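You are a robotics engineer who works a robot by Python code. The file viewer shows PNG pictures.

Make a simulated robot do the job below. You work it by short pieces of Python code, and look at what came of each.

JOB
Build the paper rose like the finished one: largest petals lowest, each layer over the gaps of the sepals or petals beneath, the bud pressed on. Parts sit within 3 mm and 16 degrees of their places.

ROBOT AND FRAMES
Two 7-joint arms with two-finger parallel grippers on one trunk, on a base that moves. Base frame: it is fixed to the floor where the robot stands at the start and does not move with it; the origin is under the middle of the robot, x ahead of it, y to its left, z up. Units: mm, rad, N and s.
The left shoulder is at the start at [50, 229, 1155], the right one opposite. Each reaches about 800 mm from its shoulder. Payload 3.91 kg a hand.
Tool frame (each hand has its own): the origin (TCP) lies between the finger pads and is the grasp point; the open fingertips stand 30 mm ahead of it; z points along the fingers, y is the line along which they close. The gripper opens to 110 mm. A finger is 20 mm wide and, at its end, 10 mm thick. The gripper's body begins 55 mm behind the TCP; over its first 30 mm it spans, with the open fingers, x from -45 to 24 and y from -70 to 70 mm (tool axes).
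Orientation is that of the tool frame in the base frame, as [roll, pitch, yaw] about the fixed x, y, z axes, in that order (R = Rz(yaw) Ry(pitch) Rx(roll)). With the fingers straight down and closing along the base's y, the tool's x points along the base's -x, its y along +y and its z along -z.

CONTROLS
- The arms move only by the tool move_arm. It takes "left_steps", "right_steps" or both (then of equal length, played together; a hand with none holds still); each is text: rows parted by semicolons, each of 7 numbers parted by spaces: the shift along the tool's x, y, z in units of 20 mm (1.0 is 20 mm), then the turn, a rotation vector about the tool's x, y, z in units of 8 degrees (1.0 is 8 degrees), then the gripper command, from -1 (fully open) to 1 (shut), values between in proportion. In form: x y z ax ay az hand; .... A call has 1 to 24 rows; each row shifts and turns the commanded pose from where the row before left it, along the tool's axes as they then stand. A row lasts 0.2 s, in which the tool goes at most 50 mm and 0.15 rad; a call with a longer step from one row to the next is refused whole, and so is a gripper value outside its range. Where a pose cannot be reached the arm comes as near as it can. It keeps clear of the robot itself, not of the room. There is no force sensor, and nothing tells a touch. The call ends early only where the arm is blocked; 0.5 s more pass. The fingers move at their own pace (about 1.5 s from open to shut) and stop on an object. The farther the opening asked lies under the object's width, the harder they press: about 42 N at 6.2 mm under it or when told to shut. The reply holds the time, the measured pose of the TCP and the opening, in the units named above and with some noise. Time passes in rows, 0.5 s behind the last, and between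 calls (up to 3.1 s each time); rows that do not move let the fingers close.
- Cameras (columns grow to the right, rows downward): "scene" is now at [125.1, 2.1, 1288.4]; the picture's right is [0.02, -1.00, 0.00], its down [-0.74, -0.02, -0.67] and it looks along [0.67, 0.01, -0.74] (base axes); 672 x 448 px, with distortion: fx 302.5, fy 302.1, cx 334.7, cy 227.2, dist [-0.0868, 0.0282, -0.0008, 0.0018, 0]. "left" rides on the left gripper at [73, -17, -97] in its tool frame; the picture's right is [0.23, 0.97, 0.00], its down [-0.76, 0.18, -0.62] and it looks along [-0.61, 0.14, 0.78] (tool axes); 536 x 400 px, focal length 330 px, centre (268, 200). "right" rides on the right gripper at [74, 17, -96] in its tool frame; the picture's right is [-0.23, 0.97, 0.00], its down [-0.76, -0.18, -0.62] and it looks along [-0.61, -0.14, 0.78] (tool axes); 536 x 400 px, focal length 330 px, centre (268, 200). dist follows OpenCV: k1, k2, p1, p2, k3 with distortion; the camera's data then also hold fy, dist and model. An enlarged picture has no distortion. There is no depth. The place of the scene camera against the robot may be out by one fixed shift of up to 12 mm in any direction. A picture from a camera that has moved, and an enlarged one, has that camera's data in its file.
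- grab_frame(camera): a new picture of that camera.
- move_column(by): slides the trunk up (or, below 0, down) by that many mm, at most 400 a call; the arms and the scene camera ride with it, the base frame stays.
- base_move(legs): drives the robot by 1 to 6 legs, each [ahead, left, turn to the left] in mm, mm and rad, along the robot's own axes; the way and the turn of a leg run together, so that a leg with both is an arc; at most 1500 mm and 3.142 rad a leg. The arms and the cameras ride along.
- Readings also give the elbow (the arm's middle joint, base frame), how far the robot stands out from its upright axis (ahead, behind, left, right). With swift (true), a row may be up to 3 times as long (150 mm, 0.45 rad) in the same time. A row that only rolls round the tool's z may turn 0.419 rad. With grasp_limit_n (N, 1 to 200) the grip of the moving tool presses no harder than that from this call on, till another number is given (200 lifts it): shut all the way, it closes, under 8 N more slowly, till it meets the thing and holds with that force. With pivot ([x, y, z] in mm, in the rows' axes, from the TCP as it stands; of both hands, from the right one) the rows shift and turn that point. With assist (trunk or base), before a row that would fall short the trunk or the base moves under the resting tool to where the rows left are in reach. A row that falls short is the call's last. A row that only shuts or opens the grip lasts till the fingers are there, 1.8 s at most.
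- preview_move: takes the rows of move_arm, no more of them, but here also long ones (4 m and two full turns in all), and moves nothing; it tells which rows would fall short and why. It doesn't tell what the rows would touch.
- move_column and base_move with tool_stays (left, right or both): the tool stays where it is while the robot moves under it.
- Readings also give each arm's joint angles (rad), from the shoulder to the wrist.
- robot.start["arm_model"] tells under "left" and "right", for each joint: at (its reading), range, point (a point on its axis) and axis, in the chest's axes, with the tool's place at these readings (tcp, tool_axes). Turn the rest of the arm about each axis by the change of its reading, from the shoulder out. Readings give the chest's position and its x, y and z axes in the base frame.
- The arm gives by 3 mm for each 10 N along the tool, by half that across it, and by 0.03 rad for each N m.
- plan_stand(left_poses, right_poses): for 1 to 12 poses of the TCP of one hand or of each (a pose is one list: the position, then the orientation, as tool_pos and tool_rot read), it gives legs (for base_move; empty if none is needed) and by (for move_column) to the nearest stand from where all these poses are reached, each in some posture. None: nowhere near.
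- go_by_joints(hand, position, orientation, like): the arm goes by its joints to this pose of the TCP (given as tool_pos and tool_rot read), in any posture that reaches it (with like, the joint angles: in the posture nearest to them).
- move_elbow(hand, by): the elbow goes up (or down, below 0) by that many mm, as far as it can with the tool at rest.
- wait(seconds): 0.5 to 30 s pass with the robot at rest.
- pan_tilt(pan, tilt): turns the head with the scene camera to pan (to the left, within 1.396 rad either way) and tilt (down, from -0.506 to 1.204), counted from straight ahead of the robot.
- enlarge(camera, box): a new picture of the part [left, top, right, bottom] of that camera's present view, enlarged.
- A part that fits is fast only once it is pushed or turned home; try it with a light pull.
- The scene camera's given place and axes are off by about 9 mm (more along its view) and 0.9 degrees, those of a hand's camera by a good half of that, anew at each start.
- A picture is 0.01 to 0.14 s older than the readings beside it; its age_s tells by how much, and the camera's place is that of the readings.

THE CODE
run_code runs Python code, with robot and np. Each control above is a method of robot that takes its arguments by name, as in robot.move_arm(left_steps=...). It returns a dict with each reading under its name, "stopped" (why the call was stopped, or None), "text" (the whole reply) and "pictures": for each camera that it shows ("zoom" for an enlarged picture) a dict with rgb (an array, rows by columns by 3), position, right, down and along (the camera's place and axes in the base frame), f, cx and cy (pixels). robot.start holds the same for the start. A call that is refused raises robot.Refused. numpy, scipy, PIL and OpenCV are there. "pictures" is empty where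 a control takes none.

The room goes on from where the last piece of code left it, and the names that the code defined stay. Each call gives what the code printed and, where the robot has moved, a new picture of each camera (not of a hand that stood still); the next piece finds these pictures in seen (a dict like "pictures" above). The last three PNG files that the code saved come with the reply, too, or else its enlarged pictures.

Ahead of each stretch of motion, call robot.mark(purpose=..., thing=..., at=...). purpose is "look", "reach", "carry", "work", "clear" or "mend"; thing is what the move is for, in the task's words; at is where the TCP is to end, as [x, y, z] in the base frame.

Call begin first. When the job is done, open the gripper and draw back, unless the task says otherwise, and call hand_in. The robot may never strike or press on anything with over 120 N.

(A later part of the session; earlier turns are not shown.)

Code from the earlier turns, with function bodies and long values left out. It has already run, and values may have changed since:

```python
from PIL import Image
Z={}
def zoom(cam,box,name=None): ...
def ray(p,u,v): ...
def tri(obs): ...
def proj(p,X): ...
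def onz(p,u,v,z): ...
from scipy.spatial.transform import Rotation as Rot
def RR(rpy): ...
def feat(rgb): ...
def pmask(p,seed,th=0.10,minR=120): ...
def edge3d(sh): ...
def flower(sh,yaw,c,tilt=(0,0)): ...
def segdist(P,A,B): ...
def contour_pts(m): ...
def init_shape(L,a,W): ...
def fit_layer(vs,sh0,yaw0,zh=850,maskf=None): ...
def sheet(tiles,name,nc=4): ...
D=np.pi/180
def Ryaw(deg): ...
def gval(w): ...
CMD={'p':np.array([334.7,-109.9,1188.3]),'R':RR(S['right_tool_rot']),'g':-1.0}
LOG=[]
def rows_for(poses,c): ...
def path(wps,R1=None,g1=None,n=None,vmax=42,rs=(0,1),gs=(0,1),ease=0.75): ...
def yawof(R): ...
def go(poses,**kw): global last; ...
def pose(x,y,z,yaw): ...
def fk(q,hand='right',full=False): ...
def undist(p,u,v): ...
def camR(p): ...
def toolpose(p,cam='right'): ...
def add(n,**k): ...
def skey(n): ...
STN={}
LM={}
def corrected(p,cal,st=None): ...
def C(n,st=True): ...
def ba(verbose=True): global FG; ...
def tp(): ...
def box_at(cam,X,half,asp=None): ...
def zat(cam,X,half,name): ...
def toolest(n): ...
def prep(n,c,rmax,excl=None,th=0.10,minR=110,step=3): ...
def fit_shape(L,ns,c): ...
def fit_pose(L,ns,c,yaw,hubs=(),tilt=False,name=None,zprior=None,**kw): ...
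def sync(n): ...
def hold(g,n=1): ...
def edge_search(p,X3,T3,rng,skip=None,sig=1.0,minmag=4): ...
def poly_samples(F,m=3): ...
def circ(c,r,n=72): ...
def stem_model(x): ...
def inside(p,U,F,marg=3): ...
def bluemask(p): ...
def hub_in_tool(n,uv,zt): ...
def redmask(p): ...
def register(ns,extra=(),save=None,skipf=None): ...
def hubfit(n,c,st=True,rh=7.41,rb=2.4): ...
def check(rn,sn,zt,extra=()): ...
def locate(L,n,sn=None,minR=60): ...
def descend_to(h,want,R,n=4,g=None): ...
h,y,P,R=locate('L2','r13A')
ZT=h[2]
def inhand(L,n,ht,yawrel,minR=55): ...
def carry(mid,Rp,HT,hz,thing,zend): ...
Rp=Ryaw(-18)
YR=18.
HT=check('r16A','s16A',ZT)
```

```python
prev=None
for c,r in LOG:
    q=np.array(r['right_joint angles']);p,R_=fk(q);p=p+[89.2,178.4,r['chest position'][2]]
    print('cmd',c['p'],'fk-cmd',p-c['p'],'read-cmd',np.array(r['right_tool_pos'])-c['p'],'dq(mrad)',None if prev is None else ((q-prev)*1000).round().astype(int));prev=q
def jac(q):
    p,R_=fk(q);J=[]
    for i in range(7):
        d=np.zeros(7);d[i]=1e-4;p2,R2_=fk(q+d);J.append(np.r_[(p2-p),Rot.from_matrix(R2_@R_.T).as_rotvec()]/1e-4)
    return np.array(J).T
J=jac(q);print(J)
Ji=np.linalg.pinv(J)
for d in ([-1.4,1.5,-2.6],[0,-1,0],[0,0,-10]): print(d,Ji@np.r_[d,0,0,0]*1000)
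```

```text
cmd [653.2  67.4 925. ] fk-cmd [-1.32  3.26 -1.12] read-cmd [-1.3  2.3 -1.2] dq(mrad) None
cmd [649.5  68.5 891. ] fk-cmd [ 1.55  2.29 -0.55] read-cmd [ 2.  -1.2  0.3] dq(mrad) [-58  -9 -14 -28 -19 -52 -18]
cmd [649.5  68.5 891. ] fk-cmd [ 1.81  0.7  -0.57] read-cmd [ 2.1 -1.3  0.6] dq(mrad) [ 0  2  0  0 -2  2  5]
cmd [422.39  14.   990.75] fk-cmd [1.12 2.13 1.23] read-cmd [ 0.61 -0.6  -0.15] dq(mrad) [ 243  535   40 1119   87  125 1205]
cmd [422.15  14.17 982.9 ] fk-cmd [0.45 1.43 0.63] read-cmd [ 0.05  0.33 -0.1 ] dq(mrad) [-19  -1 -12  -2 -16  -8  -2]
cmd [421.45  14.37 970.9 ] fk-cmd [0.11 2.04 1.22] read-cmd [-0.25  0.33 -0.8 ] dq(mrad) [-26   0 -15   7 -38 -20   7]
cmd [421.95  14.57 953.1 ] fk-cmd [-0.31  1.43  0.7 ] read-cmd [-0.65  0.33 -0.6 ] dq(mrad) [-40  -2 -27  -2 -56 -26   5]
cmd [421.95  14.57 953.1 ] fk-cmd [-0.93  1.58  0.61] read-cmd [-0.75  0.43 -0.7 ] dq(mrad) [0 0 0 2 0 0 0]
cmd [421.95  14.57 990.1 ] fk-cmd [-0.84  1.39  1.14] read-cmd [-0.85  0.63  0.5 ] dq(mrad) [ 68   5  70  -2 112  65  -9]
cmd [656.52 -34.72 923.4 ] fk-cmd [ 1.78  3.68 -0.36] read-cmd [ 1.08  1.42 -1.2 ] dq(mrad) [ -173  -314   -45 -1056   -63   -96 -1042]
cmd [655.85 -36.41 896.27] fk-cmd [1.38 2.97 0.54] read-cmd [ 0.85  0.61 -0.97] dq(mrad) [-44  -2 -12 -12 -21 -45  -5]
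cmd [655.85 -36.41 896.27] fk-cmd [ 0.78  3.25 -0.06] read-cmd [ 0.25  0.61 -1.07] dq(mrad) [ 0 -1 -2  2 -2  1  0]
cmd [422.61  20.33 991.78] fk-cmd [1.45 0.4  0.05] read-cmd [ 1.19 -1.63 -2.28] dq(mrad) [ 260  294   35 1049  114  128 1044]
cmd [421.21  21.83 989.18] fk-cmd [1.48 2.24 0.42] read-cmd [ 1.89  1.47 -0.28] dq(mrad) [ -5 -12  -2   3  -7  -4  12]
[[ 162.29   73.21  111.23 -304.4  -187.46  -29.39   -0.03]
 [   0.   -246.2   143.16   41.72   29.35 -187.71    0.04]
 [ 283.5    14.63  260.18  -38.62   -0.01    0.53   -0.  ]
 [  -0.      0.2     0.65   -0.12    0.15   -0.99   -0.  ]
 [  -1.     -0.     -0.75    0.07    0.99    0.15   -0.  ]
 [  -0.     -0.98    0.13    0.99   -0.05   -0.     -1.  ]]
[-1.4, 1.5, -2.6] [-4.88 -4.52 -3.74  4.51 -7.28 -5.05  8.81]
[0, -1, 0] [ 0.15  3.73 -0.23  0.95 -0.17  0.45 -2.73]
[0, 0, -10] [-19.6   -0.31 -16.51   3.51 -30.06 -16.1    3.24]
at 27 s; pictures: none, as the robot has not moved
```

```python
r=go(path([CMD['p']+[-.2,-1.3,-1.0]],n=1));tp()
zoom('right',[150,10,400,215],'r17A');zat('scene',LM['PT']+[0,0,-8],62,'s17A')
HT=check('r17A','s17A',ZT)
```

```text
rows 1 stopped None cmd [421.01  20.53 988.18] meas [421.9, 21.1, 987.8] rot err deg [-0.1  -0.03 -0.02] grip 60.5 chest [89.5, 178.2, 1151.9]
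tool by cam data [422.34  22.41 987.42] minus cmd [ 1.33  1.88 -0.76] rot err [-0.03  0.09 -0.02] q [1.766, 0.846, -1.681, 2.267, -1.449, 1.518, -1.421]
['r17A'] st [ 0.48 -1.3  -0.25 -0.07 -0.05 -0.03] n 57 med 0.13
['s17A'] st [-0.04  0.19  0.12 -0.02  0.02 -0.01] n 102 med 0.14
hub in tool [-0.24 -2.69 35.28] tool [422.88  20.97 987.27] minus cmd [ 1.87  0.44 -0.91]
hub-pin: hand [0.13 0.54 4.87] scene [-0.26  0.7   4.87] tri [0.58 0.17 3.67] [0.1, 0.1]
at 27 s; pictures: scene, reg.png
```

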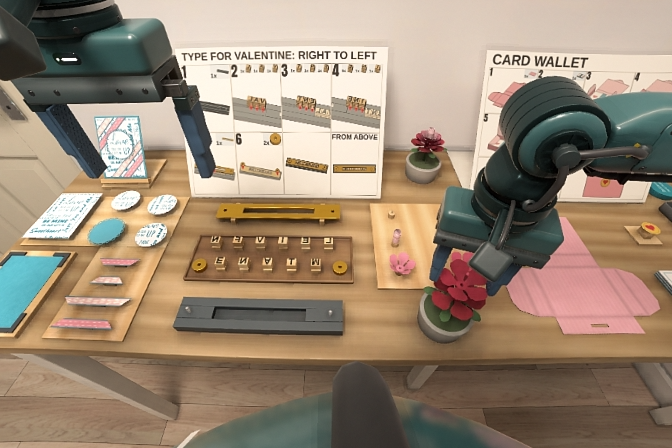

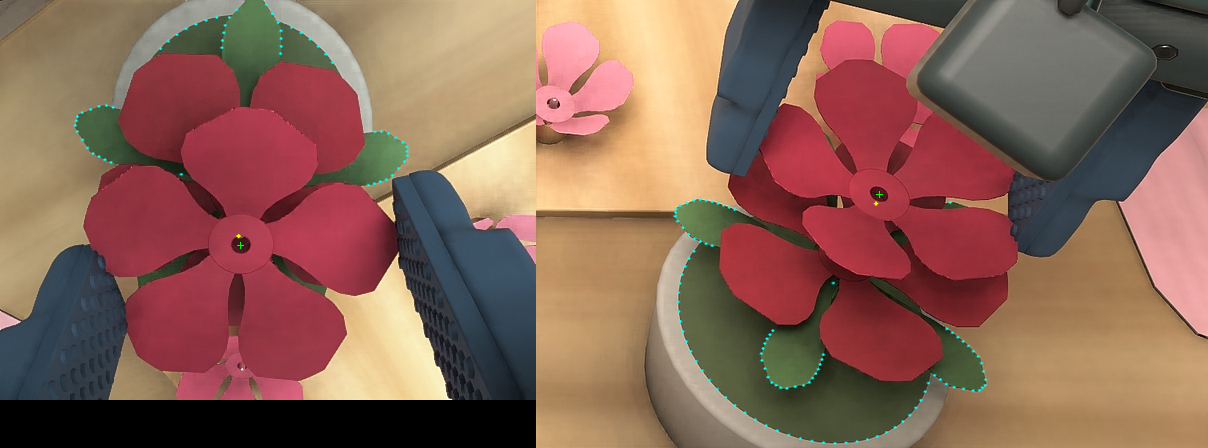

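```python
r=go(path([CMD['p']+[0,-.35,-4],CMD['p']+[.6,-.35,-25.2]],n=6));tp()
zoom('right',[150,10,400,215],'r18A');zat('scene',LM['PT']+[0,0,-15],62,'s18A')
_=check('r18A','s18A',ZT)
```

```text
rows 6 stopped None cmd [421.61  20.18 962.98] meas [422.7, 21.1, 962.7] rot err deg [-0.1  -0.03 -0.02] grip 60.5 chest [89.4, 178.3, 1151.9]
tool by cam data [422.17  22.08 963.89] minus cmd [0.56 1.9  0.91] rot err [-0.12 -0.01  0.08] q [1.712, 0.843, -1.716, 2.272, -1.524, 1.482, -1.412]
['r18A'] st [ 0.26 -0.65 -0.94 -0.04 -0.04 -0.06] n 51 med 0.16
['s18A'] st [-0.12  0.19  0.11 -0.02  0.02  0.01] n 96 med 0.13
hub in tool [-0.27 -2.77 35.28] tool [422.45  21.29 963.02] minus cmd [0.84 1.11 0.04]
hub-pin: hand [ -0.24   0.74 -19.38] scene [ -0.44   1.   -19.38] tri [  0.38   0.37 -20.73] [0.0, 0.0]
at 29 s; pictures: scene, right, reg.png
```

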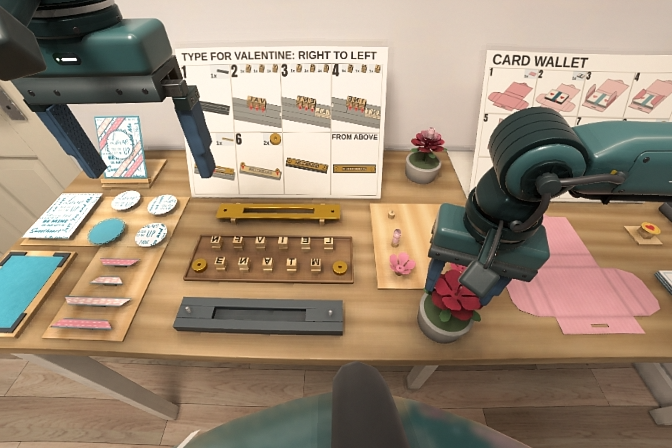

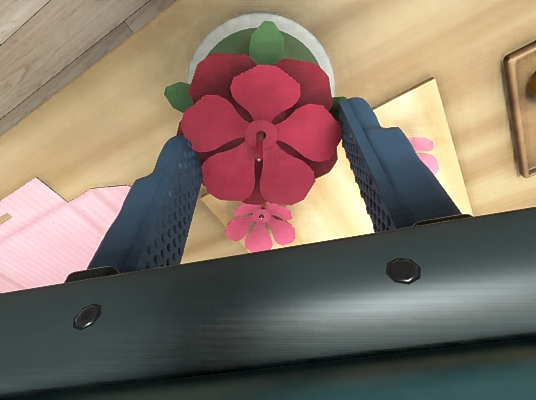

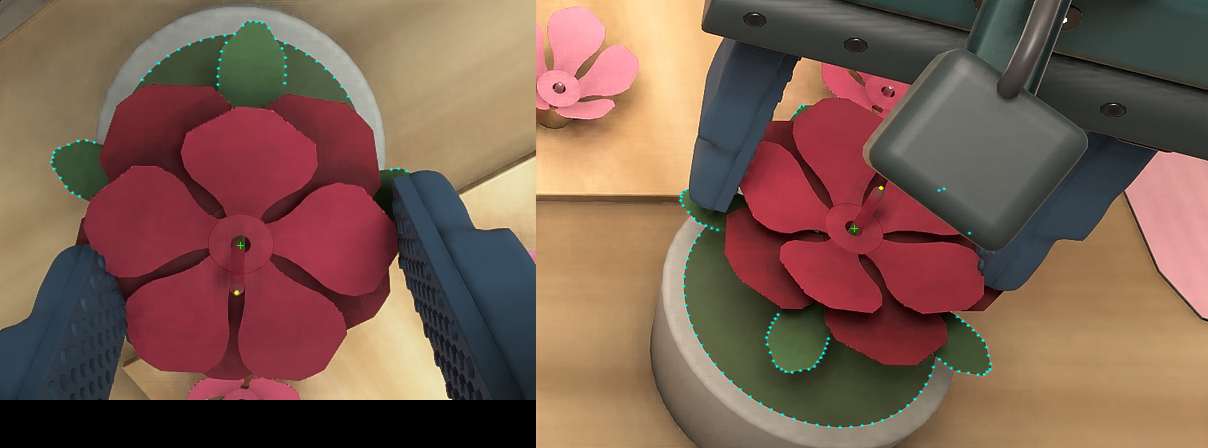

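```python
def release(thing,w,up):
    robot.mark(purpose='clear',thing=thing,at=(CMD['p']+[0,0,up]).tolist())
    ps=hold(gval(w))+[(CMD['p']+[0,0,up*k],CMD['R'],gval(w)) for k in (.15,.55,1.)]
    return go(ps)
r=release('second petal layer',72,30)
zoom('right',[170,10,390,175],'r19A')
R3=Ryaw(-19.9);g3=LM['H3']-R3@np.array([0,2.7,39.]);print(g3)
robot.mark(purpose='reach',thing='third petal layer',at=g3.tolist())
ps=path([[470,-10,992],g3+[-4,2,58],g3+[0,0,28]],R3,gval(66),vmax=32);print(np.array([a[0] for a in ps]).round(0).tolist())
r=go(ps+ps[-1:]);tp()
zoom('right',[170,20,390,185],'r20A');zat('scene',LM['PT']+[0,0,-15],62,'s20A')
h,y,P,R=locate('L3','r20A')
Image.fromarray(np.hstack([np.pad(Z['r19A']['rgb'],((0,48),(0,0),(0,0))),Z['s20A']['rgb']])).save('s.png')
```

```text
rows 4 stopped None cmd [421.61  20.18 992.98] meas [422.1, 20.4, 992.7] rot err deg [-0.1  -0.03 -0.02] grip 72.6 chest [89.4, 178.2, 1151.9]
[510.81 -39.53 899.04]
[[432.0, 14.0, 993.0], [449.0, 3.0, 993.0], [471.0, -10.0, 992.0], [493.0, -27.0, 979.0], [507.0, -37.0, 957.0], [510.0, -39.0, 939.0], [511.0, -40.0, 927.0]]
rows 8 stopped None cmd [510.81 -39.53 927.04] meas [513.3, -40.8, 926.0] rot err deg [ 0.01  0.3  -0.02] grip 66.9 chest [89.2, 178.5, 1148.4]
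tool by cam data [511.26 -41.24 925.53] minus cmd [ 0.45 -1.71 -1.5 ] rot err [0.07 0.19 0.  ] q [1.634, 0.915, -1.754, 1.951, -1.581, 1.433, -1.765]
hub px [250.22 200.27] yaw 34.2564390059934 tool yaw -19.8950220398538 err 0.06725026700579446 depth outline 66.89604941126522 by camdata 65.50232399214433 by reading 65.96485287738801
hub in tool [ 1.01  3.46 66.29] world [511.26 -37.56 859.25] map [511.73 -36.99 860.04]
at 32 s; pictures: scene, right, fit.png, s.png
```

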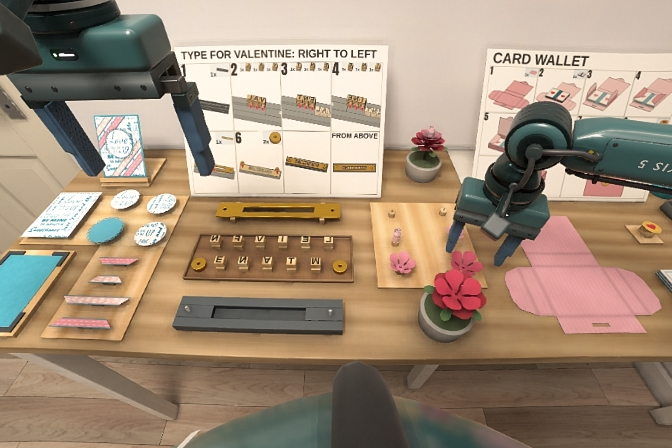

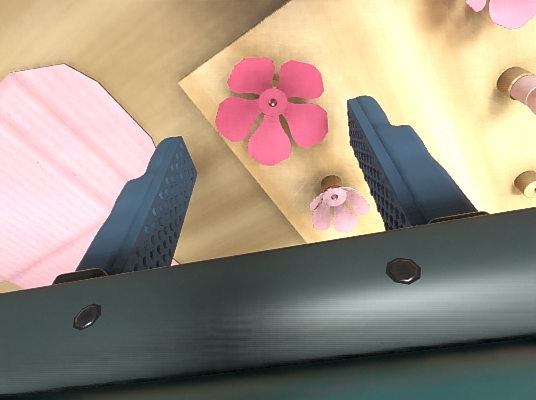

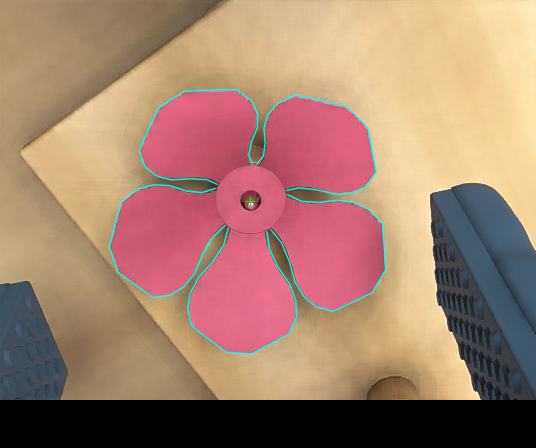

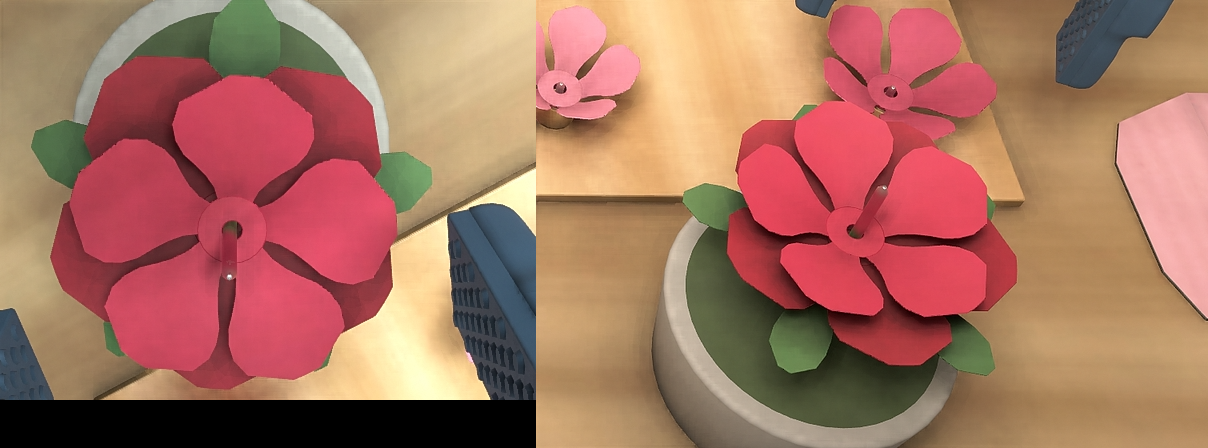

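```python
register(['r19A']);register(['s20A'])
uv1=hubfit('r19A',np.r_[LM['PT'][:2],926]);uv2=hubfit('s20A',np.r_[LM['PT'][:2],926]);print('L2 hub',tri([(C('r19A'),*uv1),(C('s20A'),*uv2)]),onz(C('r19A'),*uv1,926),onz(C('s20A'),*uv2,926))
r=descend_to(h,[0,2.7,39],R,g=gval(63));tp()
zoom('right',[170,55,390,220],'r21A');zat('scene',LM['H3']+[0,0,10],45,'s21A')
h,y,P,R=locate('L3','r21A');Image.fromarray(Z['s21A']['rgb']).save('s.png')
```

```text
['r19A'] st [ 0.75 -0.67 -0.56 -0.05 -0.09 -0.07] n 58 med 0.2
['s20A'] st [-0.1   0.23  0.04 -0.02  0.01 -0.03] n 103 med 0.11
L2 hub (array([422.4,  18.1, 924.6]), [0.0, 0.0]) [421.96  18.39 926.  ] [421.62  18.72 926.  ]
rows 4 stopped None cmd [510.03 -38.43 899.75] meas [510.6, -37.8, 897.6] rot err deg [0.01 0.3  0.1 ] grip 63.7 chest [89.1, 178.9, 1150.2]
tool by cam data [510.73 -37.81 899.29] minus cmd [ 0.7   0.63 -0.46] rot err [0.09 0.13 0.09] q [1.587, 0.897, -1.792, 1.941, -1.635, 1.372, -1.752]
hub px [243.11 184.14] yaw 34.14971881081289 tool yaw -19.81270516965772 err 0.07040656361201295 depth outline 39.49429164519469 by camdata 39.25183044230814 by reading 37.564852877388034
hub in tool [-0.82  1.22 39.04] world [511.83 -36.87 860.25] map [511.73 -36.99 860.04]
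at 33 s; pictures: scene, right, fit.png, s.png
```

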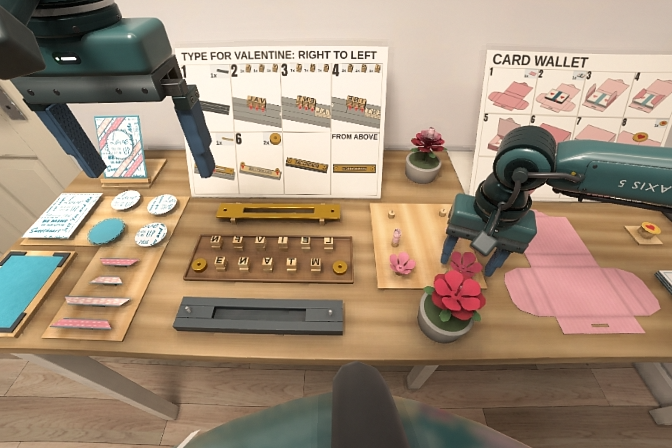

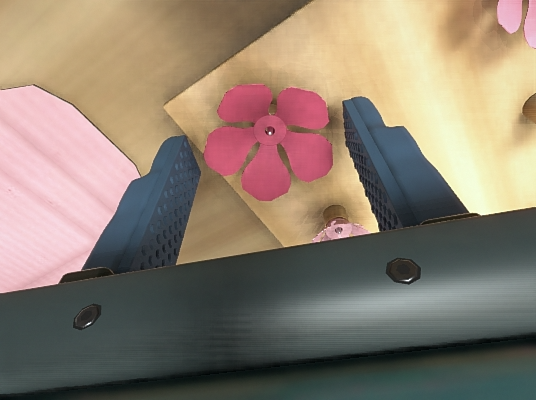

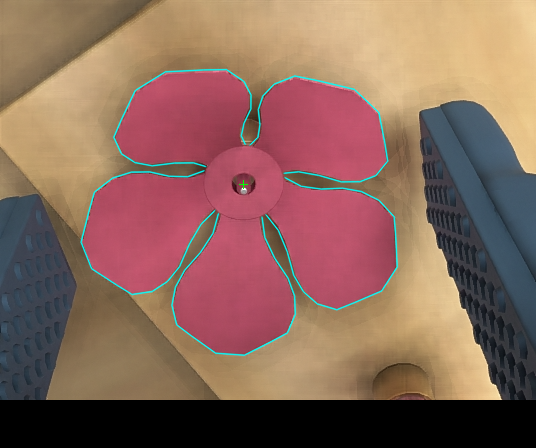

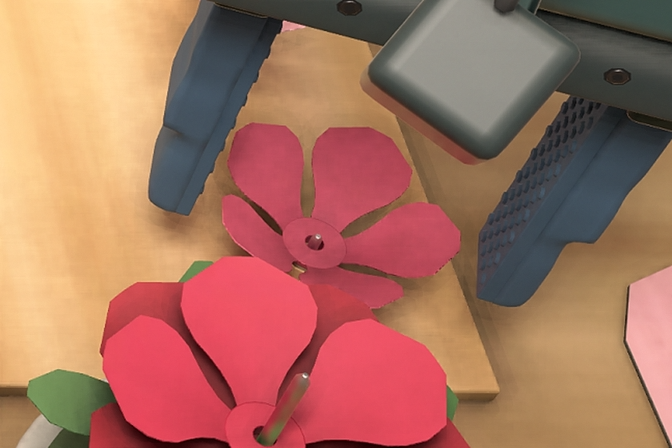

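```python
ZT=h[2]
q=CMD['p']+R@np.array([-.6,-1.2,0])
r=go([(q,CMD['R'],gval(60)),(q,CMD['R'],gval(42))],grasp_limit_n=5)
zoom('right',[170,55,390,220],'r22A');zat('scene',LM['H3']+[0,0,10],45,'s22A')
HT,YR=inhand('L3','r22A',np.array([0,2.7,ZT]),54)
Image.fromarray(Z['s22A']['rgb']).save('s.png')
```

```text
rows 2 stopped None cmd [510.19 -39.77 899.74] meas [509.9, -39.6, 898.5] rot err deg [0.01 0.3  0.1 ] grip 51.8 chest [89.2, 178.9, 1150.2]
in hand: hub [-0.49  2.12 39.04] outline [-0.78  2.09 39.47] rel yaw 54.08581271900865 tilt in tool deg [0.15 0.   0.  ] err 0.07586372272903197
at 35 s; pictures: scene, right, fit.png, s.png
```

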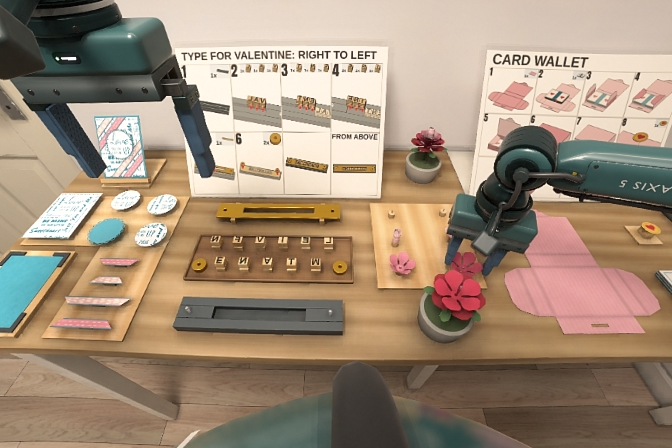

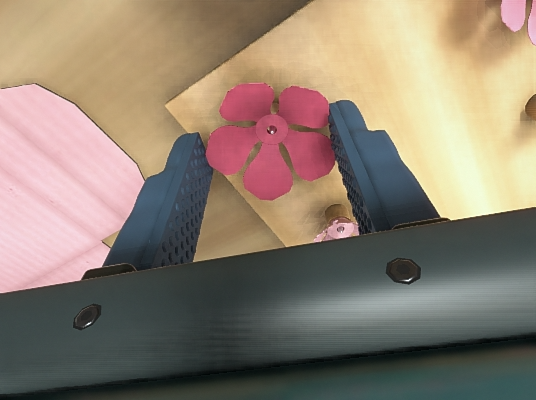

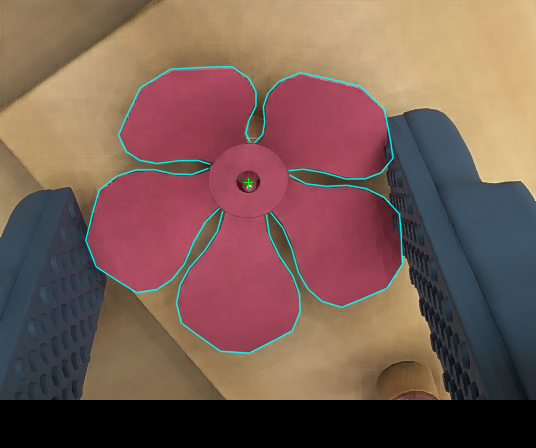

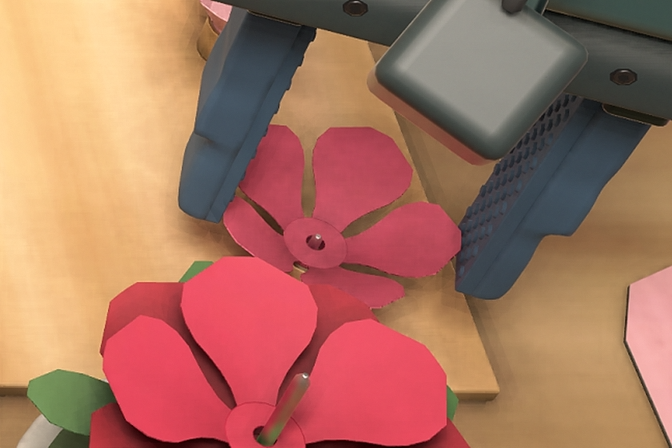

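```python
OFF=np.array([1.4,.5,-.6])
def carry(mid,Rp,HT,hz,thing,zend,vmax=32):
    p0=CMD['p'].copy();tgt=np.r_[LM['PT'][:2],hz]-Rp@HT-OFF
    robot.mark(purpose='carry',thing=thing,at=[float(tgt[0]),float(tgt[1]),float(zend)])
    ps=path([p0+[0,0,12],p0+[0,0,28]]+mid+[tgt+[0,0,5]],Rp,rs=(.15,.95),vmax=vmax)
    ps=[(p0+[0,0,3],CMD['R'],CMD['g'])]+[a for a in ps if a[0][2]>p0[2]+5]+[(tgt+[0,0,2],Rp,CMD['g']),(tgt,Rp,CMD['g'])]
    print(np.array([a[0] for a in ps]).round(0).tolist())
    return go(ps)
Rp=Ryaw(-18)
r=carry([[505,-36,975],[475,-18,1005]],Rp,HT,954.5,'third petal layer',970);tp()
zoom('right',[150,10,400,215],'r23A');zat('scene',LM['PT']+[0,0,-8],62,'s23A')
HT=check('r23A','s23A',ZT)
```

```text
[[510.0, -40.0, 903.0], [510.0, -40.0, 909.0], [510.0, -40.0, 927.0], [509.0, -39.0, 951.0], [504.0, -36.0, 977.0], [486.0, -24.0, 1001.0], [464.0, -11.0, 1005.0], [444.0, 0.0, 1004.0], [429.0, 10.0, 1001.0], [420.0, 15.0, 999.0], [420.0, 15.0, 996.0], [420.0, 15.0, 994.0]]
rows 12 stopped None cmd [419.6   15.37 994.14] meas [419.9, 15.5, 994.2] rot err deg [ 0.07 -0.08 -0.08] grip 51.8 chest [89.5, 179.7, 1151.7]
tool by cam data [418.62  15.73 993.39] minus cmd [-0.97  0.37 -0.75] rot err [ 0.13  0.02 -0.06] q [1.759, 0.876, -1.653, 2.283, -1.438, 1.538, -1.429]
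['r23A'] st [ 1.03 -0.63 -0.07 -0.03 -0.08 -0.04] n 50 med 0.17
['s23A'] st [-0.1   0.16  0.07 -0.01  0.02 -0.01] n 96 med 0.11
hub in tool [-0.44  2.2  39.04] tool [419.75  15.01 993.42] minus cmd [ 0.15 -0.36 -0.71]
hub-pin: hand [-1.23 -0.7   7.26] scene [-1.42 -0.52  7.26] tri [-0.92 -0.83  6.47] [0.0, 0.0]
at 38 s; pictures: scene, right, reg.png
```

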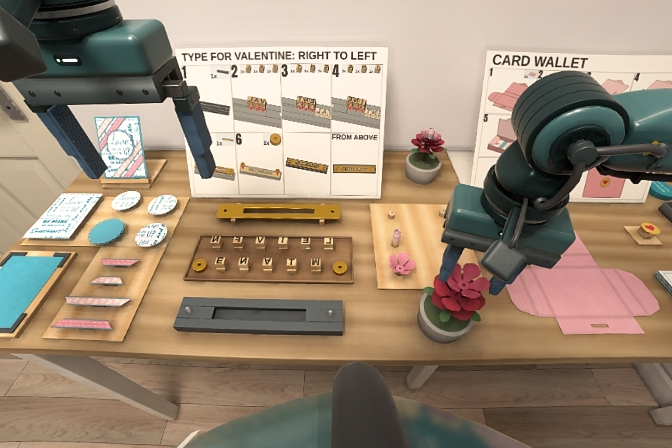

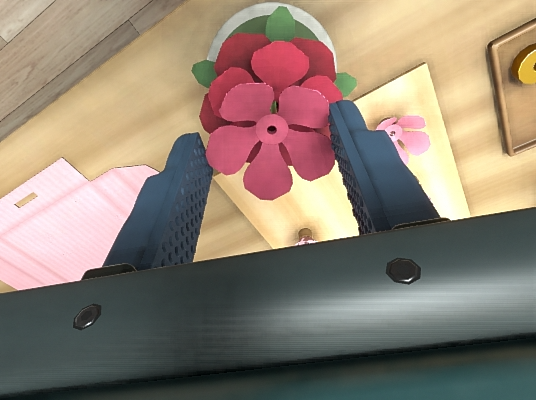

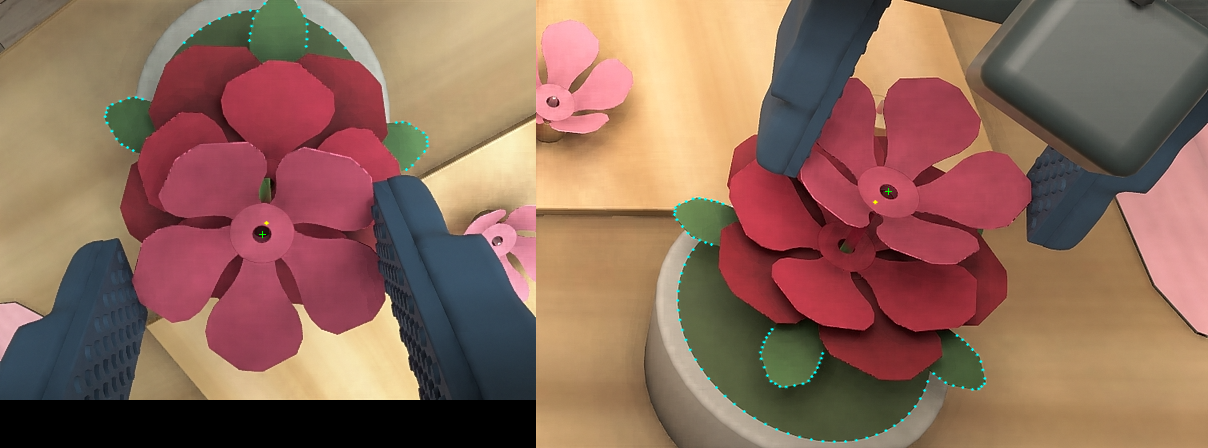

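```python
def offs(rn,sn,zt):
    P,R=toolest(rn);c=P+R@HT;uv2=hubfit(sn,c);x,e=tri([(C(rn),*proj(C(rn),c)),(C(sn),*uv2)])
    return .6*c+.4*x-LM['PT'],c-LM['PT']
r=go(path([CMD['p']+[1.1,.6,-2.0]],n=1))
zoom('right',[150,10,400,215],'r24A');zat('scene',LM['PT']+[0,0,-8],62,'s24A')
HT=check('r24A','s24A',ZT);o,oh=offs('r24A','s24A',ZT);print(o)
if np.hypot(*o[:2])<1.0:
    dz=931.3-(LM['PT'][2]+oh[2])
    r=go(path([CMD['p']+[-o[0]*.7,-o[1]*.7,-3],CMD['p']+[-o[0]*.7+.5,-o[1]*.7,dz]],n=5))
    zoom('right',[150,10,400,215],'r25A');zat('scene',LM['PT']+[0,0,-15],62,'s25A')
    _=check('r25A','s25A',ZT)
```

```text
rows 1 stopped None cmd [420.7   15.97 992.14] meas [420.6, 15.5, 991.6] rot err deg [ 0.07 -0.08 -0.08] grip 51.8 chest [89.5, 179.6, 1151.7]
['r24A'] st [ 0.45 -0.5  -0.21 -0.04 -0.04 -0.02] n 48 med 0.12
['s24A'] st [-0.08  0.16  0.08 -0.01  0.02 -0.02] n 96 med 0.12
hub in tool [-0.44  2.2  39.04] tool [420.95  14.88 991.88] minus cmd [ 0.25 -1.08 -0.25]
hub-pin: hand [-0.03 -0.81  5.73] scene [-0.25 -0.68  5.73] tri [ 0.18 -1.03  5.07] [0.1, 0.1]
[ 0.05 -0.9   5.47]
rows 5 stopped None cmd [421.16  16.6  970.58] meas [421.7, 16.8, 970.3] rot err deg [ 0.07 -0.08 -0.08] grip 51.8 chest [89.4, 177.9, 1149.6]
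['r25A'] st [-0.32 -1.6  -0.62 -0.07 -0.05 -0.05] n 58 med 0.19
['s25A'] st [-0.07  0.14 -0.01 -0.02  0.01 -0.01] n 96 med 0.1
hub in tool [-0.45  2.12 39.04] tool [421.46  16.37 969.9 ] minus cmd [ 0.3  -0.23 -0.68]
hub-pin: hand [  0.42   0.57 -16.25] scene [  0.17   0.68 -16.25] tri [  0.68   0.37 -16.93] [0.1, 0.1]
at 40 s; pictures: scene, right, reg.png
```

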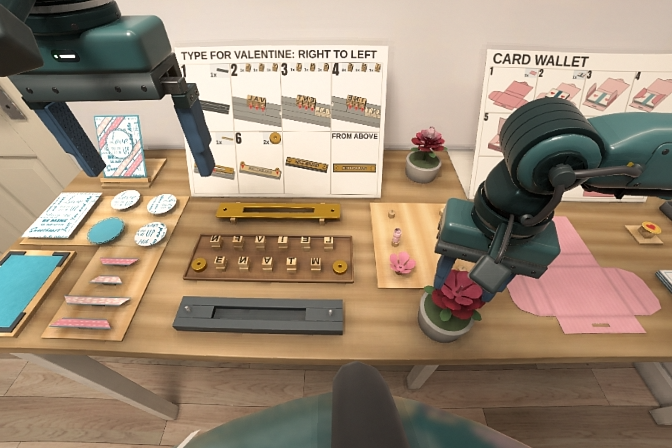

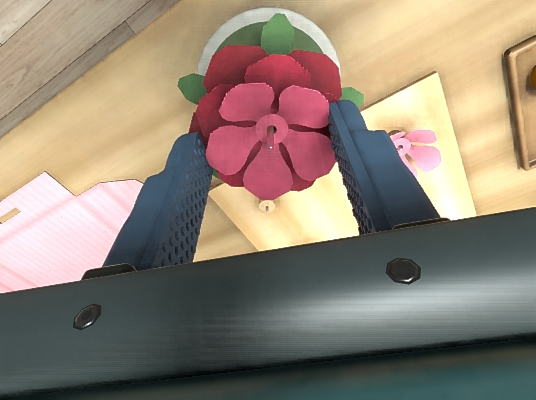

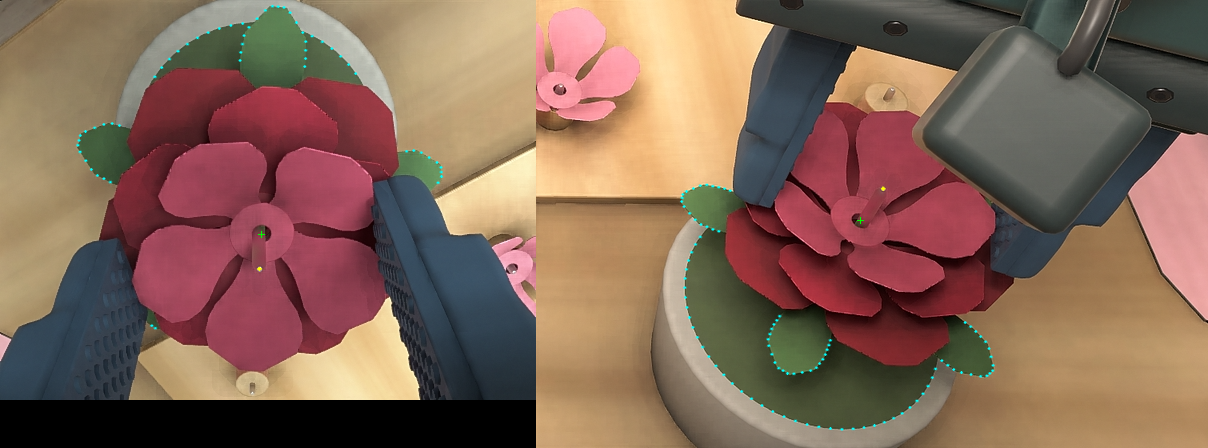

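```python
r=release('third petal layer',62,26)
zoom('right',[170,10,390,175],'r26A')
R4=Ryaw(-2.9);g4=LM['H4']+[0,0,.2]-R4@np.array([0,1.8,40.5]);print(g4)
robot.mark(purpose='reach',thing='fourth petal layer',at=g4.tolist())
ps=path([[472,48,996],g4+[-4,-2,58],g4+[0,0,28]],R4,gval(56),vmax=32);print(np.array([a[0] for a in ps]).round(0).tolist())
r=go(ps+ps[-1:]);tp()
zoom('right',[180,25,380,175],'r27A');zat('scene',LM['PT']+[0,0,-15],62,'s27A')
h,y,P,R=locate('L4','r27A')
Image.fromarray(np.hstack([np.pad(Z['r26A']['rgb'],((0,48),(0,0),(0,0))),Z['s27A']['rgb']])).save('s.png')
register(['r26A']);register(['s27A'])
uv1=hubfit('r26A',np.r_[LM['PT'][:2],930]);uv2=hubfit('s27A',np.r_[LM['PT'][:2],930]);print('L3 hub',tri([(C('r26A'),*uv1),(C('s27A'),*uv2)]),onz(C('r26A'),*uv1,930),onz(C('s27A'),*uv2,930))
```

```text
rows 4 stopped None cmd [421.16  16.6  996.58] meas [423.2, 16.7, 997.5] rot err deg [ 0.07 -0.08 -0.08] grip 61.9 chest [89.5, 178.0, 1149.6]
[511.66  71.05 900.5 ]
[[431.0, 23.0, 997.0], [449.0, 34.0, 996.0], [471.0, 47.0, 996.0], [494.0, 61.0, 983.0], [508.0, 69.0, 959.0], [511.0, 71.0, 940.0], [512.0, 71.0, 928.0]]
rows 8 stopped None cmd [511.66  71.05 928.5 ] meas [513.5, 72.0, 927.2] rot err deg [-0.08  0.29  0.  ] grip 55.8 chest [89.9, 178.7, 1153.3]
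tool by cam data [513.19  70.64 927.6 ] minus cmd [ 1.53 -0.41 -0.9 ] rot err [-0.08  0.34  0.01] q [1.607, 0.583, -1.731, 1.861, -1.578, 1.431, -1.82]
hub px [239.77 204.44] yaw -20.864459212221675 tool yaw -2.892612248611215 err 0.053707461047353945 depth outline 68.40923442846633 by camdata 67.80678694433402 by reading 67.40349471951515
hub in tool [ 1.19  1.83 68.03] world [511.7   72.44 859.58] map [511.75  72.85 859.8 ]
['r26A'] st [ 0.76  0.41  0.21 -0.01 -0.1  -0.01] n 55 med 0.21
['s27A'] st [-0.04  0.12 -0.   -0.02  0.01 -0.02] n 102 med 0.12
L3 hub (array([422.6,  17.9, 927.7]), [0.0, 0.0]) [421.84  18.38 930.  ] [421.27  18.96 930.  ]
at 43 s; pictures: scene, right, fit.png, s.png
```

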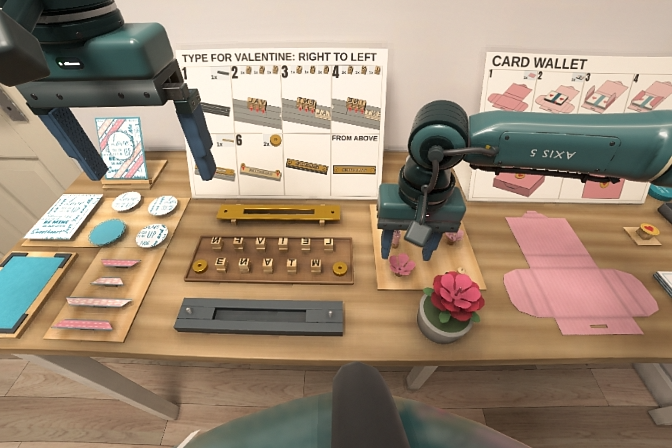

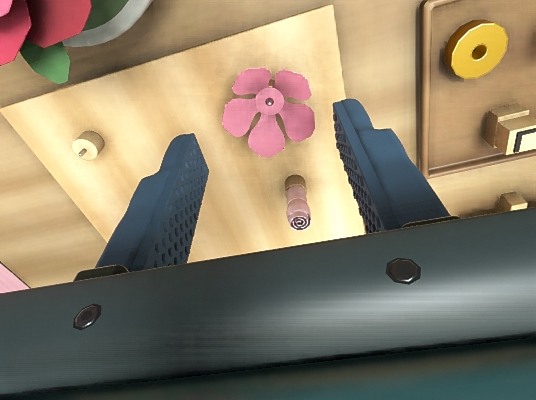

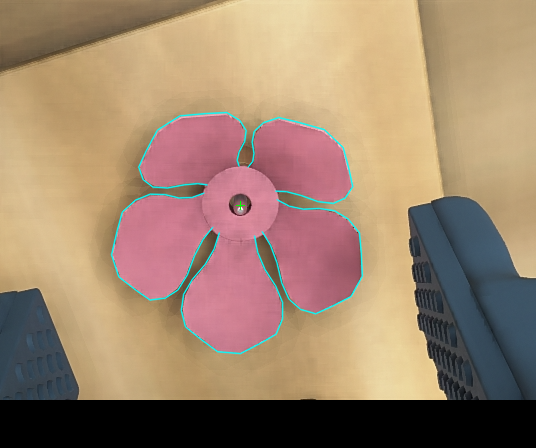

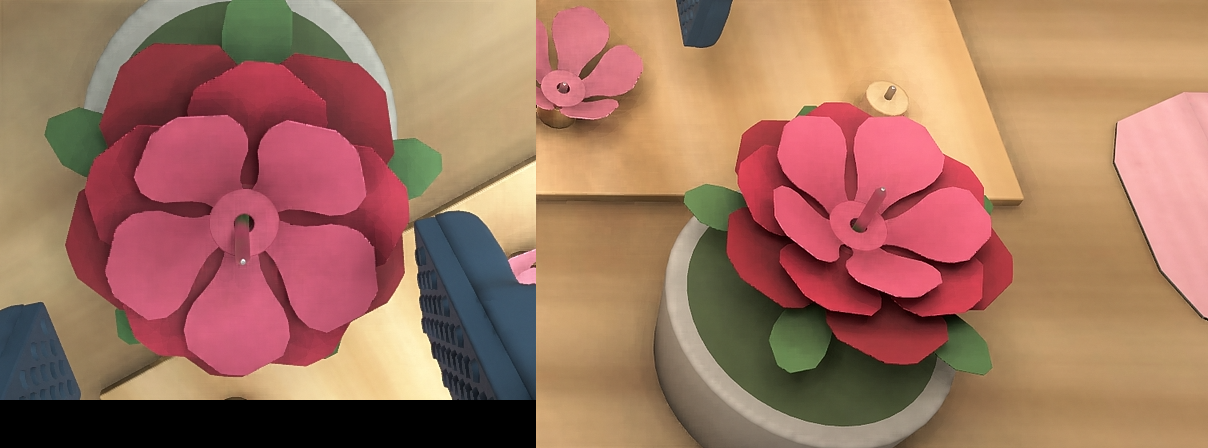

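```python
zoom('right',[250,165,350,240],'r27B')
r=descend_to(h,[0.3,1.8,40.5],R,g=gval(53));tp()
zoom('right',[175,55,375,205],'r28A');zat('scene',LM['H4']+[0,0,10],45,'s28A')
h,y,P,R=locate('L4','r28A');Image.fromarray(np.hstack([np.pad(Z['r27B']['rgb'],((0,48),(0,0),(0,0))),Z['s28A']['rgb']])).save('s.png')
```

```text
rows 4 stopped None cmd [510.62  71.09 900.97] meas [512.2, 70.5, 899.6] rot err deg [-0.08  0.29  0.  ] grip 52.5 chest [89.2, 179.1, 1155.7]
tool by cam data [510.74  71.63 899.93] minus cmd [ 0.13  0.54 -1.04] rot err [-0.12  0.48 -0.03] q [1.567, 0.574, -1.775, 1.85, -1.627, 1.377, -1.815]
hub px [257.58 193.64] yaw -20.89351914301057 tool yaw -2.924811420629325 err 0.06742279365612384 depth outline 41.23901311769597 by camdata 40.125279061295146 by reading 39.80349471951513
hub in tool [-0.12  2.02 40.62] world [510.63  73.56 859.31] map [511.75  72.85 859.8 ]
at 44 s; pictures: scene, right, fit.png, s.png
```

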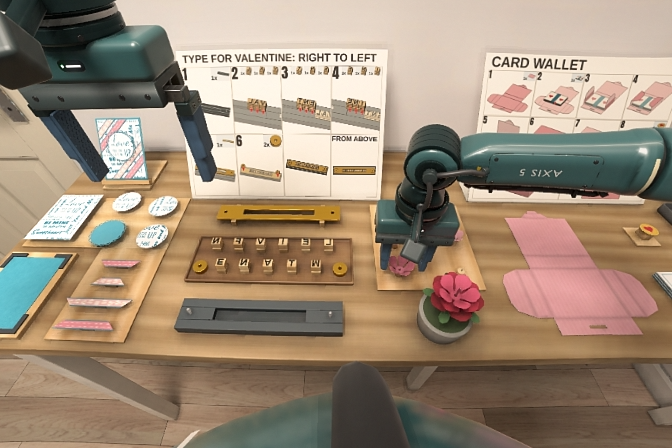

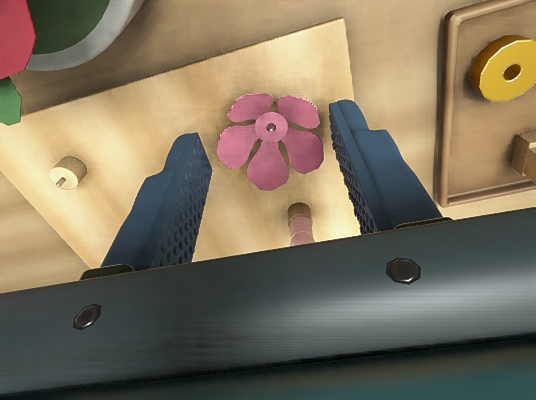

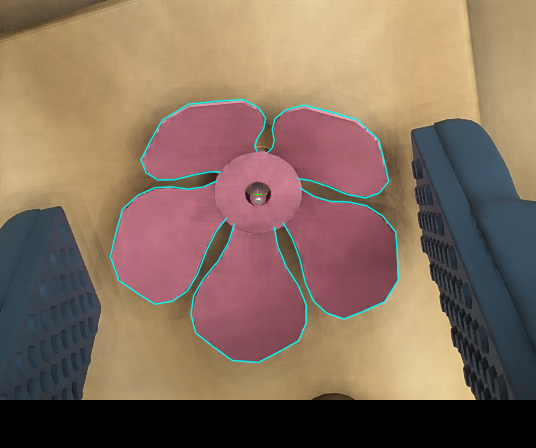

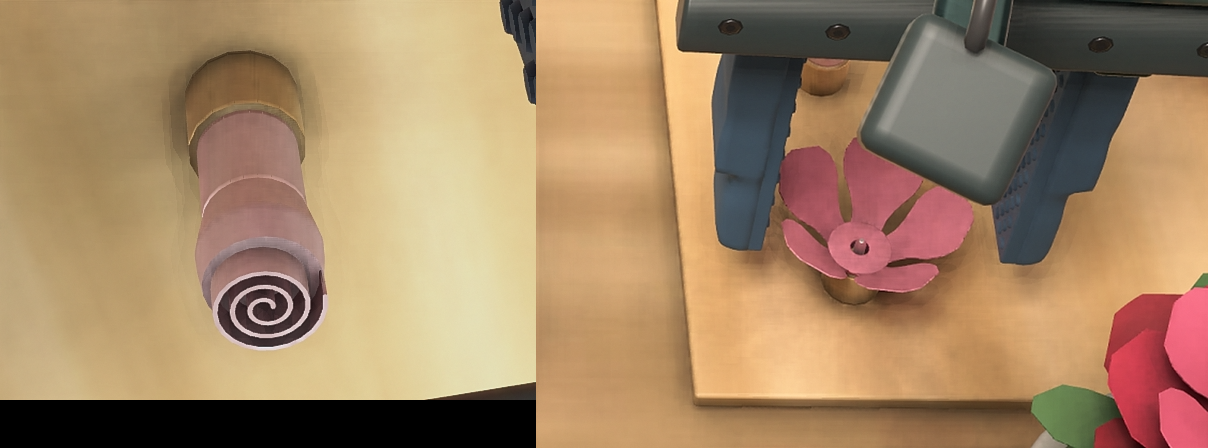

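```python
ZT=h[2]
r=go(hold(gval(32)),grasp_limit_n=5)
zoom('right',[175,55,375,205],'r29A');zat('scene',LM['H4']+[0,0,10],45,'s29A')
HT,YR=inhand('L4','r29A',np.array([0,2.,ZT]),-18)
Image.fromarray(Z['s29A']['rgb']).save('s.png')
```

```text
rows 1 stopped None cmd [510.62  71.09 900.97] meas [512.2, 70.6, 899.6] rot err deg [-0.08  0.29  0.  ] grip 43.0 chest [89.2, 179.1, 1155.7]
in hand: hub [-0.26  1.6  40.62] outline [-0.37  1.55 40.98] rel yaw -17.53241939386365 tilt in tool deg [ 0.33 -0.08  0.  ] err 0.062425769785503515
at 46 s; pictures: scene, right, fit.png, s.png
```

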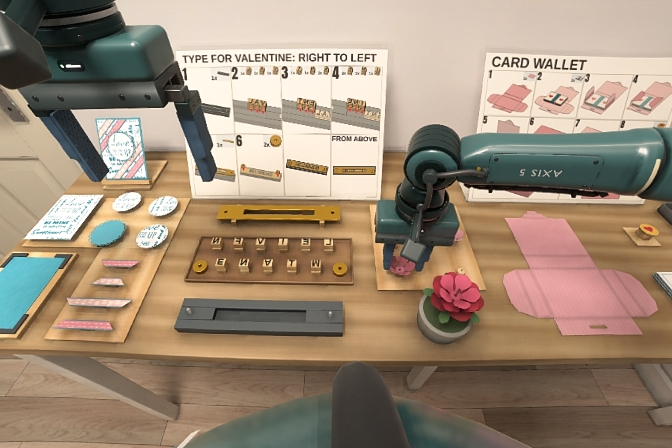

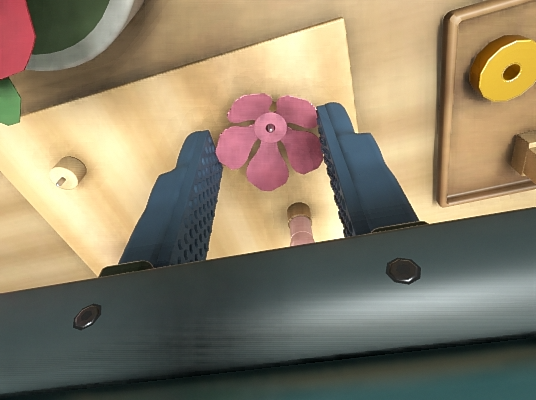

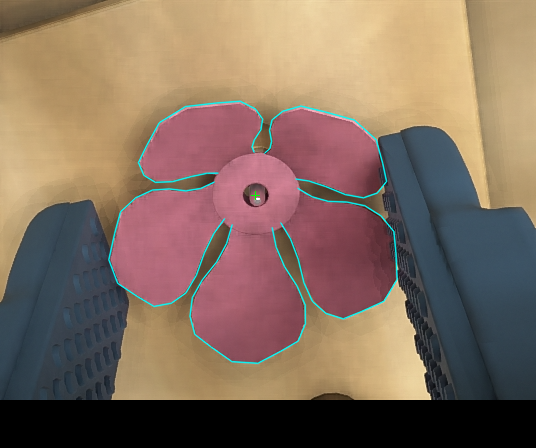

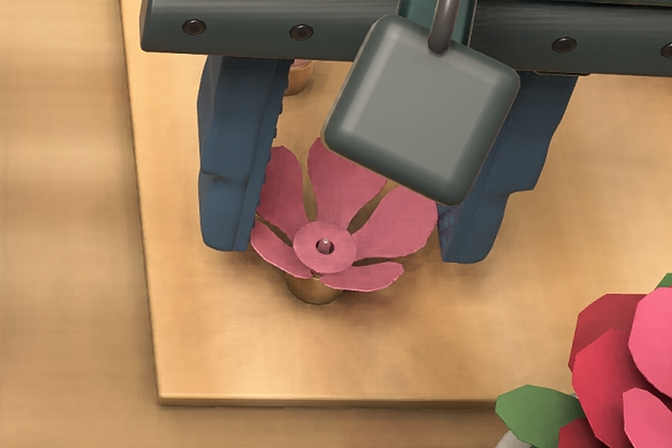

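```python
OFF=np.array([.7,-.2,-.6])
Rp=Ryaw(17.6)
r=carry([[506,68,977],[476,50,1007]],Rp,HT,954.5,'fourth petal layer',975);tp()
zoom('right',[150,10,400,215],'r30A');zat('scene',LM['PT']+[0,0,-8],62,'s30A')
HT=check('r30A','s30A',ZT)
```

```text
[[511.0, 71.0, 904.0], [511.0, 71.0, 910.0], [511.0, 71.0, 928.0], [509.0, 70.0, 953.0], [506.0, 68.0, 979.0], [487.0, 57.0, 1003.0], [466.0, 44.0, 1007.0], [446.0, 32.0, 1006.0], [431.0, 22.0, 1003.0], [422.0, 16.0, 1001.0], [422.0, 16.0, 998.0], [422.0, 16.0, 996.0]]
rows 12 stopped None cmd [421.66  16.33 995.72] meas [422.5, 15.4, 996.5] rot err deg [ 0.18  0.3  -0.15] grip 43.0 chest [90.4, 178.3, 1154.8]
tool by cam data [421.48  16.98 995.65] minus cmd [-0.18  0.66 -0.07] rot err [ 0.19  0.36 -0.05] q [1.742, 0.869, -1.642, 2.269, -1.443, 1.543, -2.058]
['r30A'] st [ 1.07 -0.23  0.1  -0.01 -0.1  -0.06] n 59 med 0.17
['s30A'] st [-0.05  0.08  0.06 -0.02  0.02 -0.01] n 96 med 0.12
hub in tool [-0.17  1.62 40.62] tool [422.71  16.67 995.88] minus cmd [1.06 0.34 0.16]
hub-pin: hand [0.08 0.67 8.14] scene [0.05 0.71 8.14] tri [0.08 0.67 8.07] [0.0, 0.0]
at 49 s; pictures: scene, right, reg.png
```

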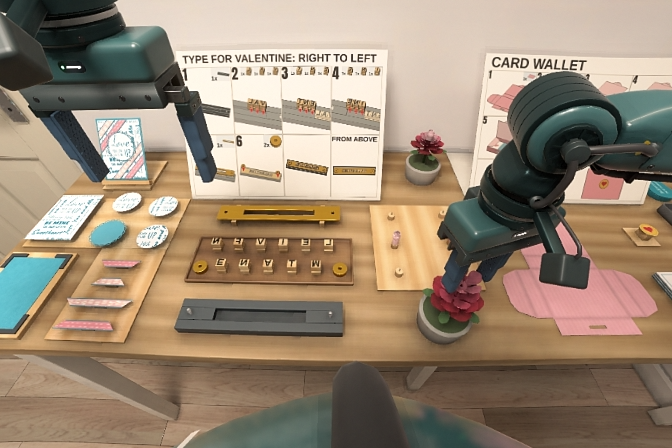

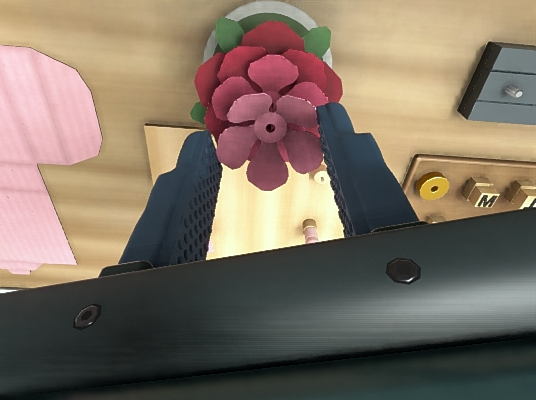

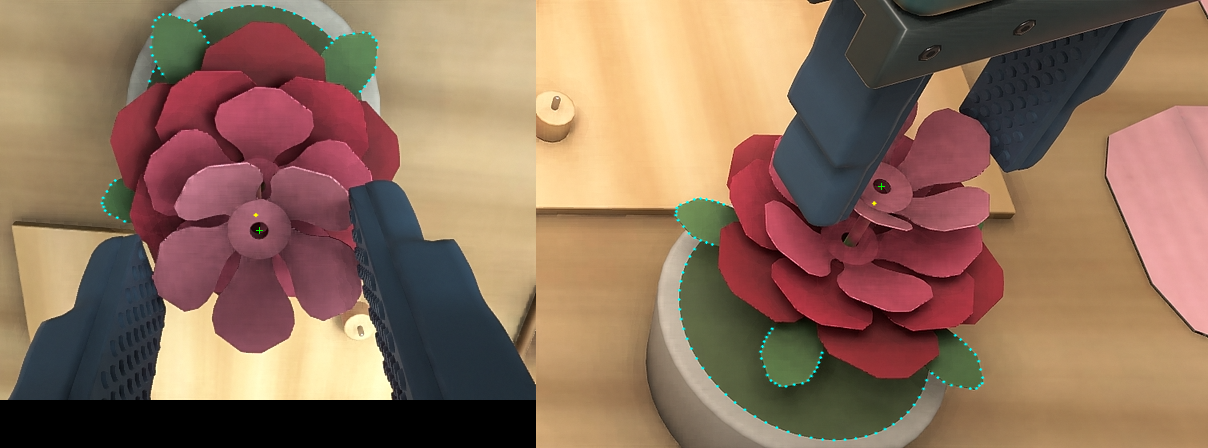

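```python
r=go(path([CMD['p']+[0,-.6,-3.0]],n=1))
zoom('right',[150,10,400,215],'r31A');zat('scene',LM['PT']+[0,0,-8],62,'s31A')
HT=check('r31A','s31A',ZT);o,oh=offs('r31A','s31A',ZT);print(o)
if np.hypot(*o[:2])<1.0:
    dz=934.2-(LM['PT'][2]+oh[2])
    r=go(path([CMD['p']+[-o[0]*.7,-o[1]*.7,-3],CMD['p']+[-o[0]*.7+.3,-o[1]*.7,dz]],n=5))
    zoom('right',[150,10,400,215],'r32A');zat('scene',LM['PT']+[0,0,-15],62,'s32A')
    _=check('r32A','s32A',ZT)
```

```text
rows 1 stopped None cmd [421.66  15.73 992.72] meas [424.1, 15.9, 991.1] rot err deg [ 0.18  0.3  -0.15] grip 43.0 chest [90.4, 178.4, 1154.8]
['r31A'] st [ 1.72 -0.58 -0.54 -0.02 -0.12 -0.04] n 59 med 0.21
['s31A'] st [-0.12  0.1   0.09 -0.02  0.02 -0.01] n 98 med 0.13
hub in tool [-0.2   1.63 40.62] tool [422.53  15.84 992.68] minus cmd [ 0.87  0.11 -0.04]
hub-pin: hand [-0.06 -0.17  4.94] scene [-0.12 -0.06  4.94] tri [-0.02 -0.13  4.77] [0.0, 0.0]
[-0.   -0.15  4.88]
rows 5 stopped None cmd [421.96  15.83 974.85] meas [422.0, 16.6, 974.6] rot err deg [ 0.18  0.3  -0.03] grip 43.0 chest [90.4, 178.4, 1154.8]
['r32A'] st [ 0.39  0.31 -1.43  0.01 -0.06 -0.04] n 57 med 0.23
['s32A'] st [-0.07  0.19  0.05 -0.02  0.02 -0.02] n 98 med 0.11
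hub in tool [-0.25  1.59 40.62] tool [422.48  16.7  975.08] minus cmd [0.51 0.86 0.23]
hub-pin: hand [ -0.06   0.71 -12.65] scene [ -0.13   0.85 -12.65] tri [  0.08   0.77 -12.93] [0.0, 0.0]
at 50 s; pictures: scene, right, reg.png
```

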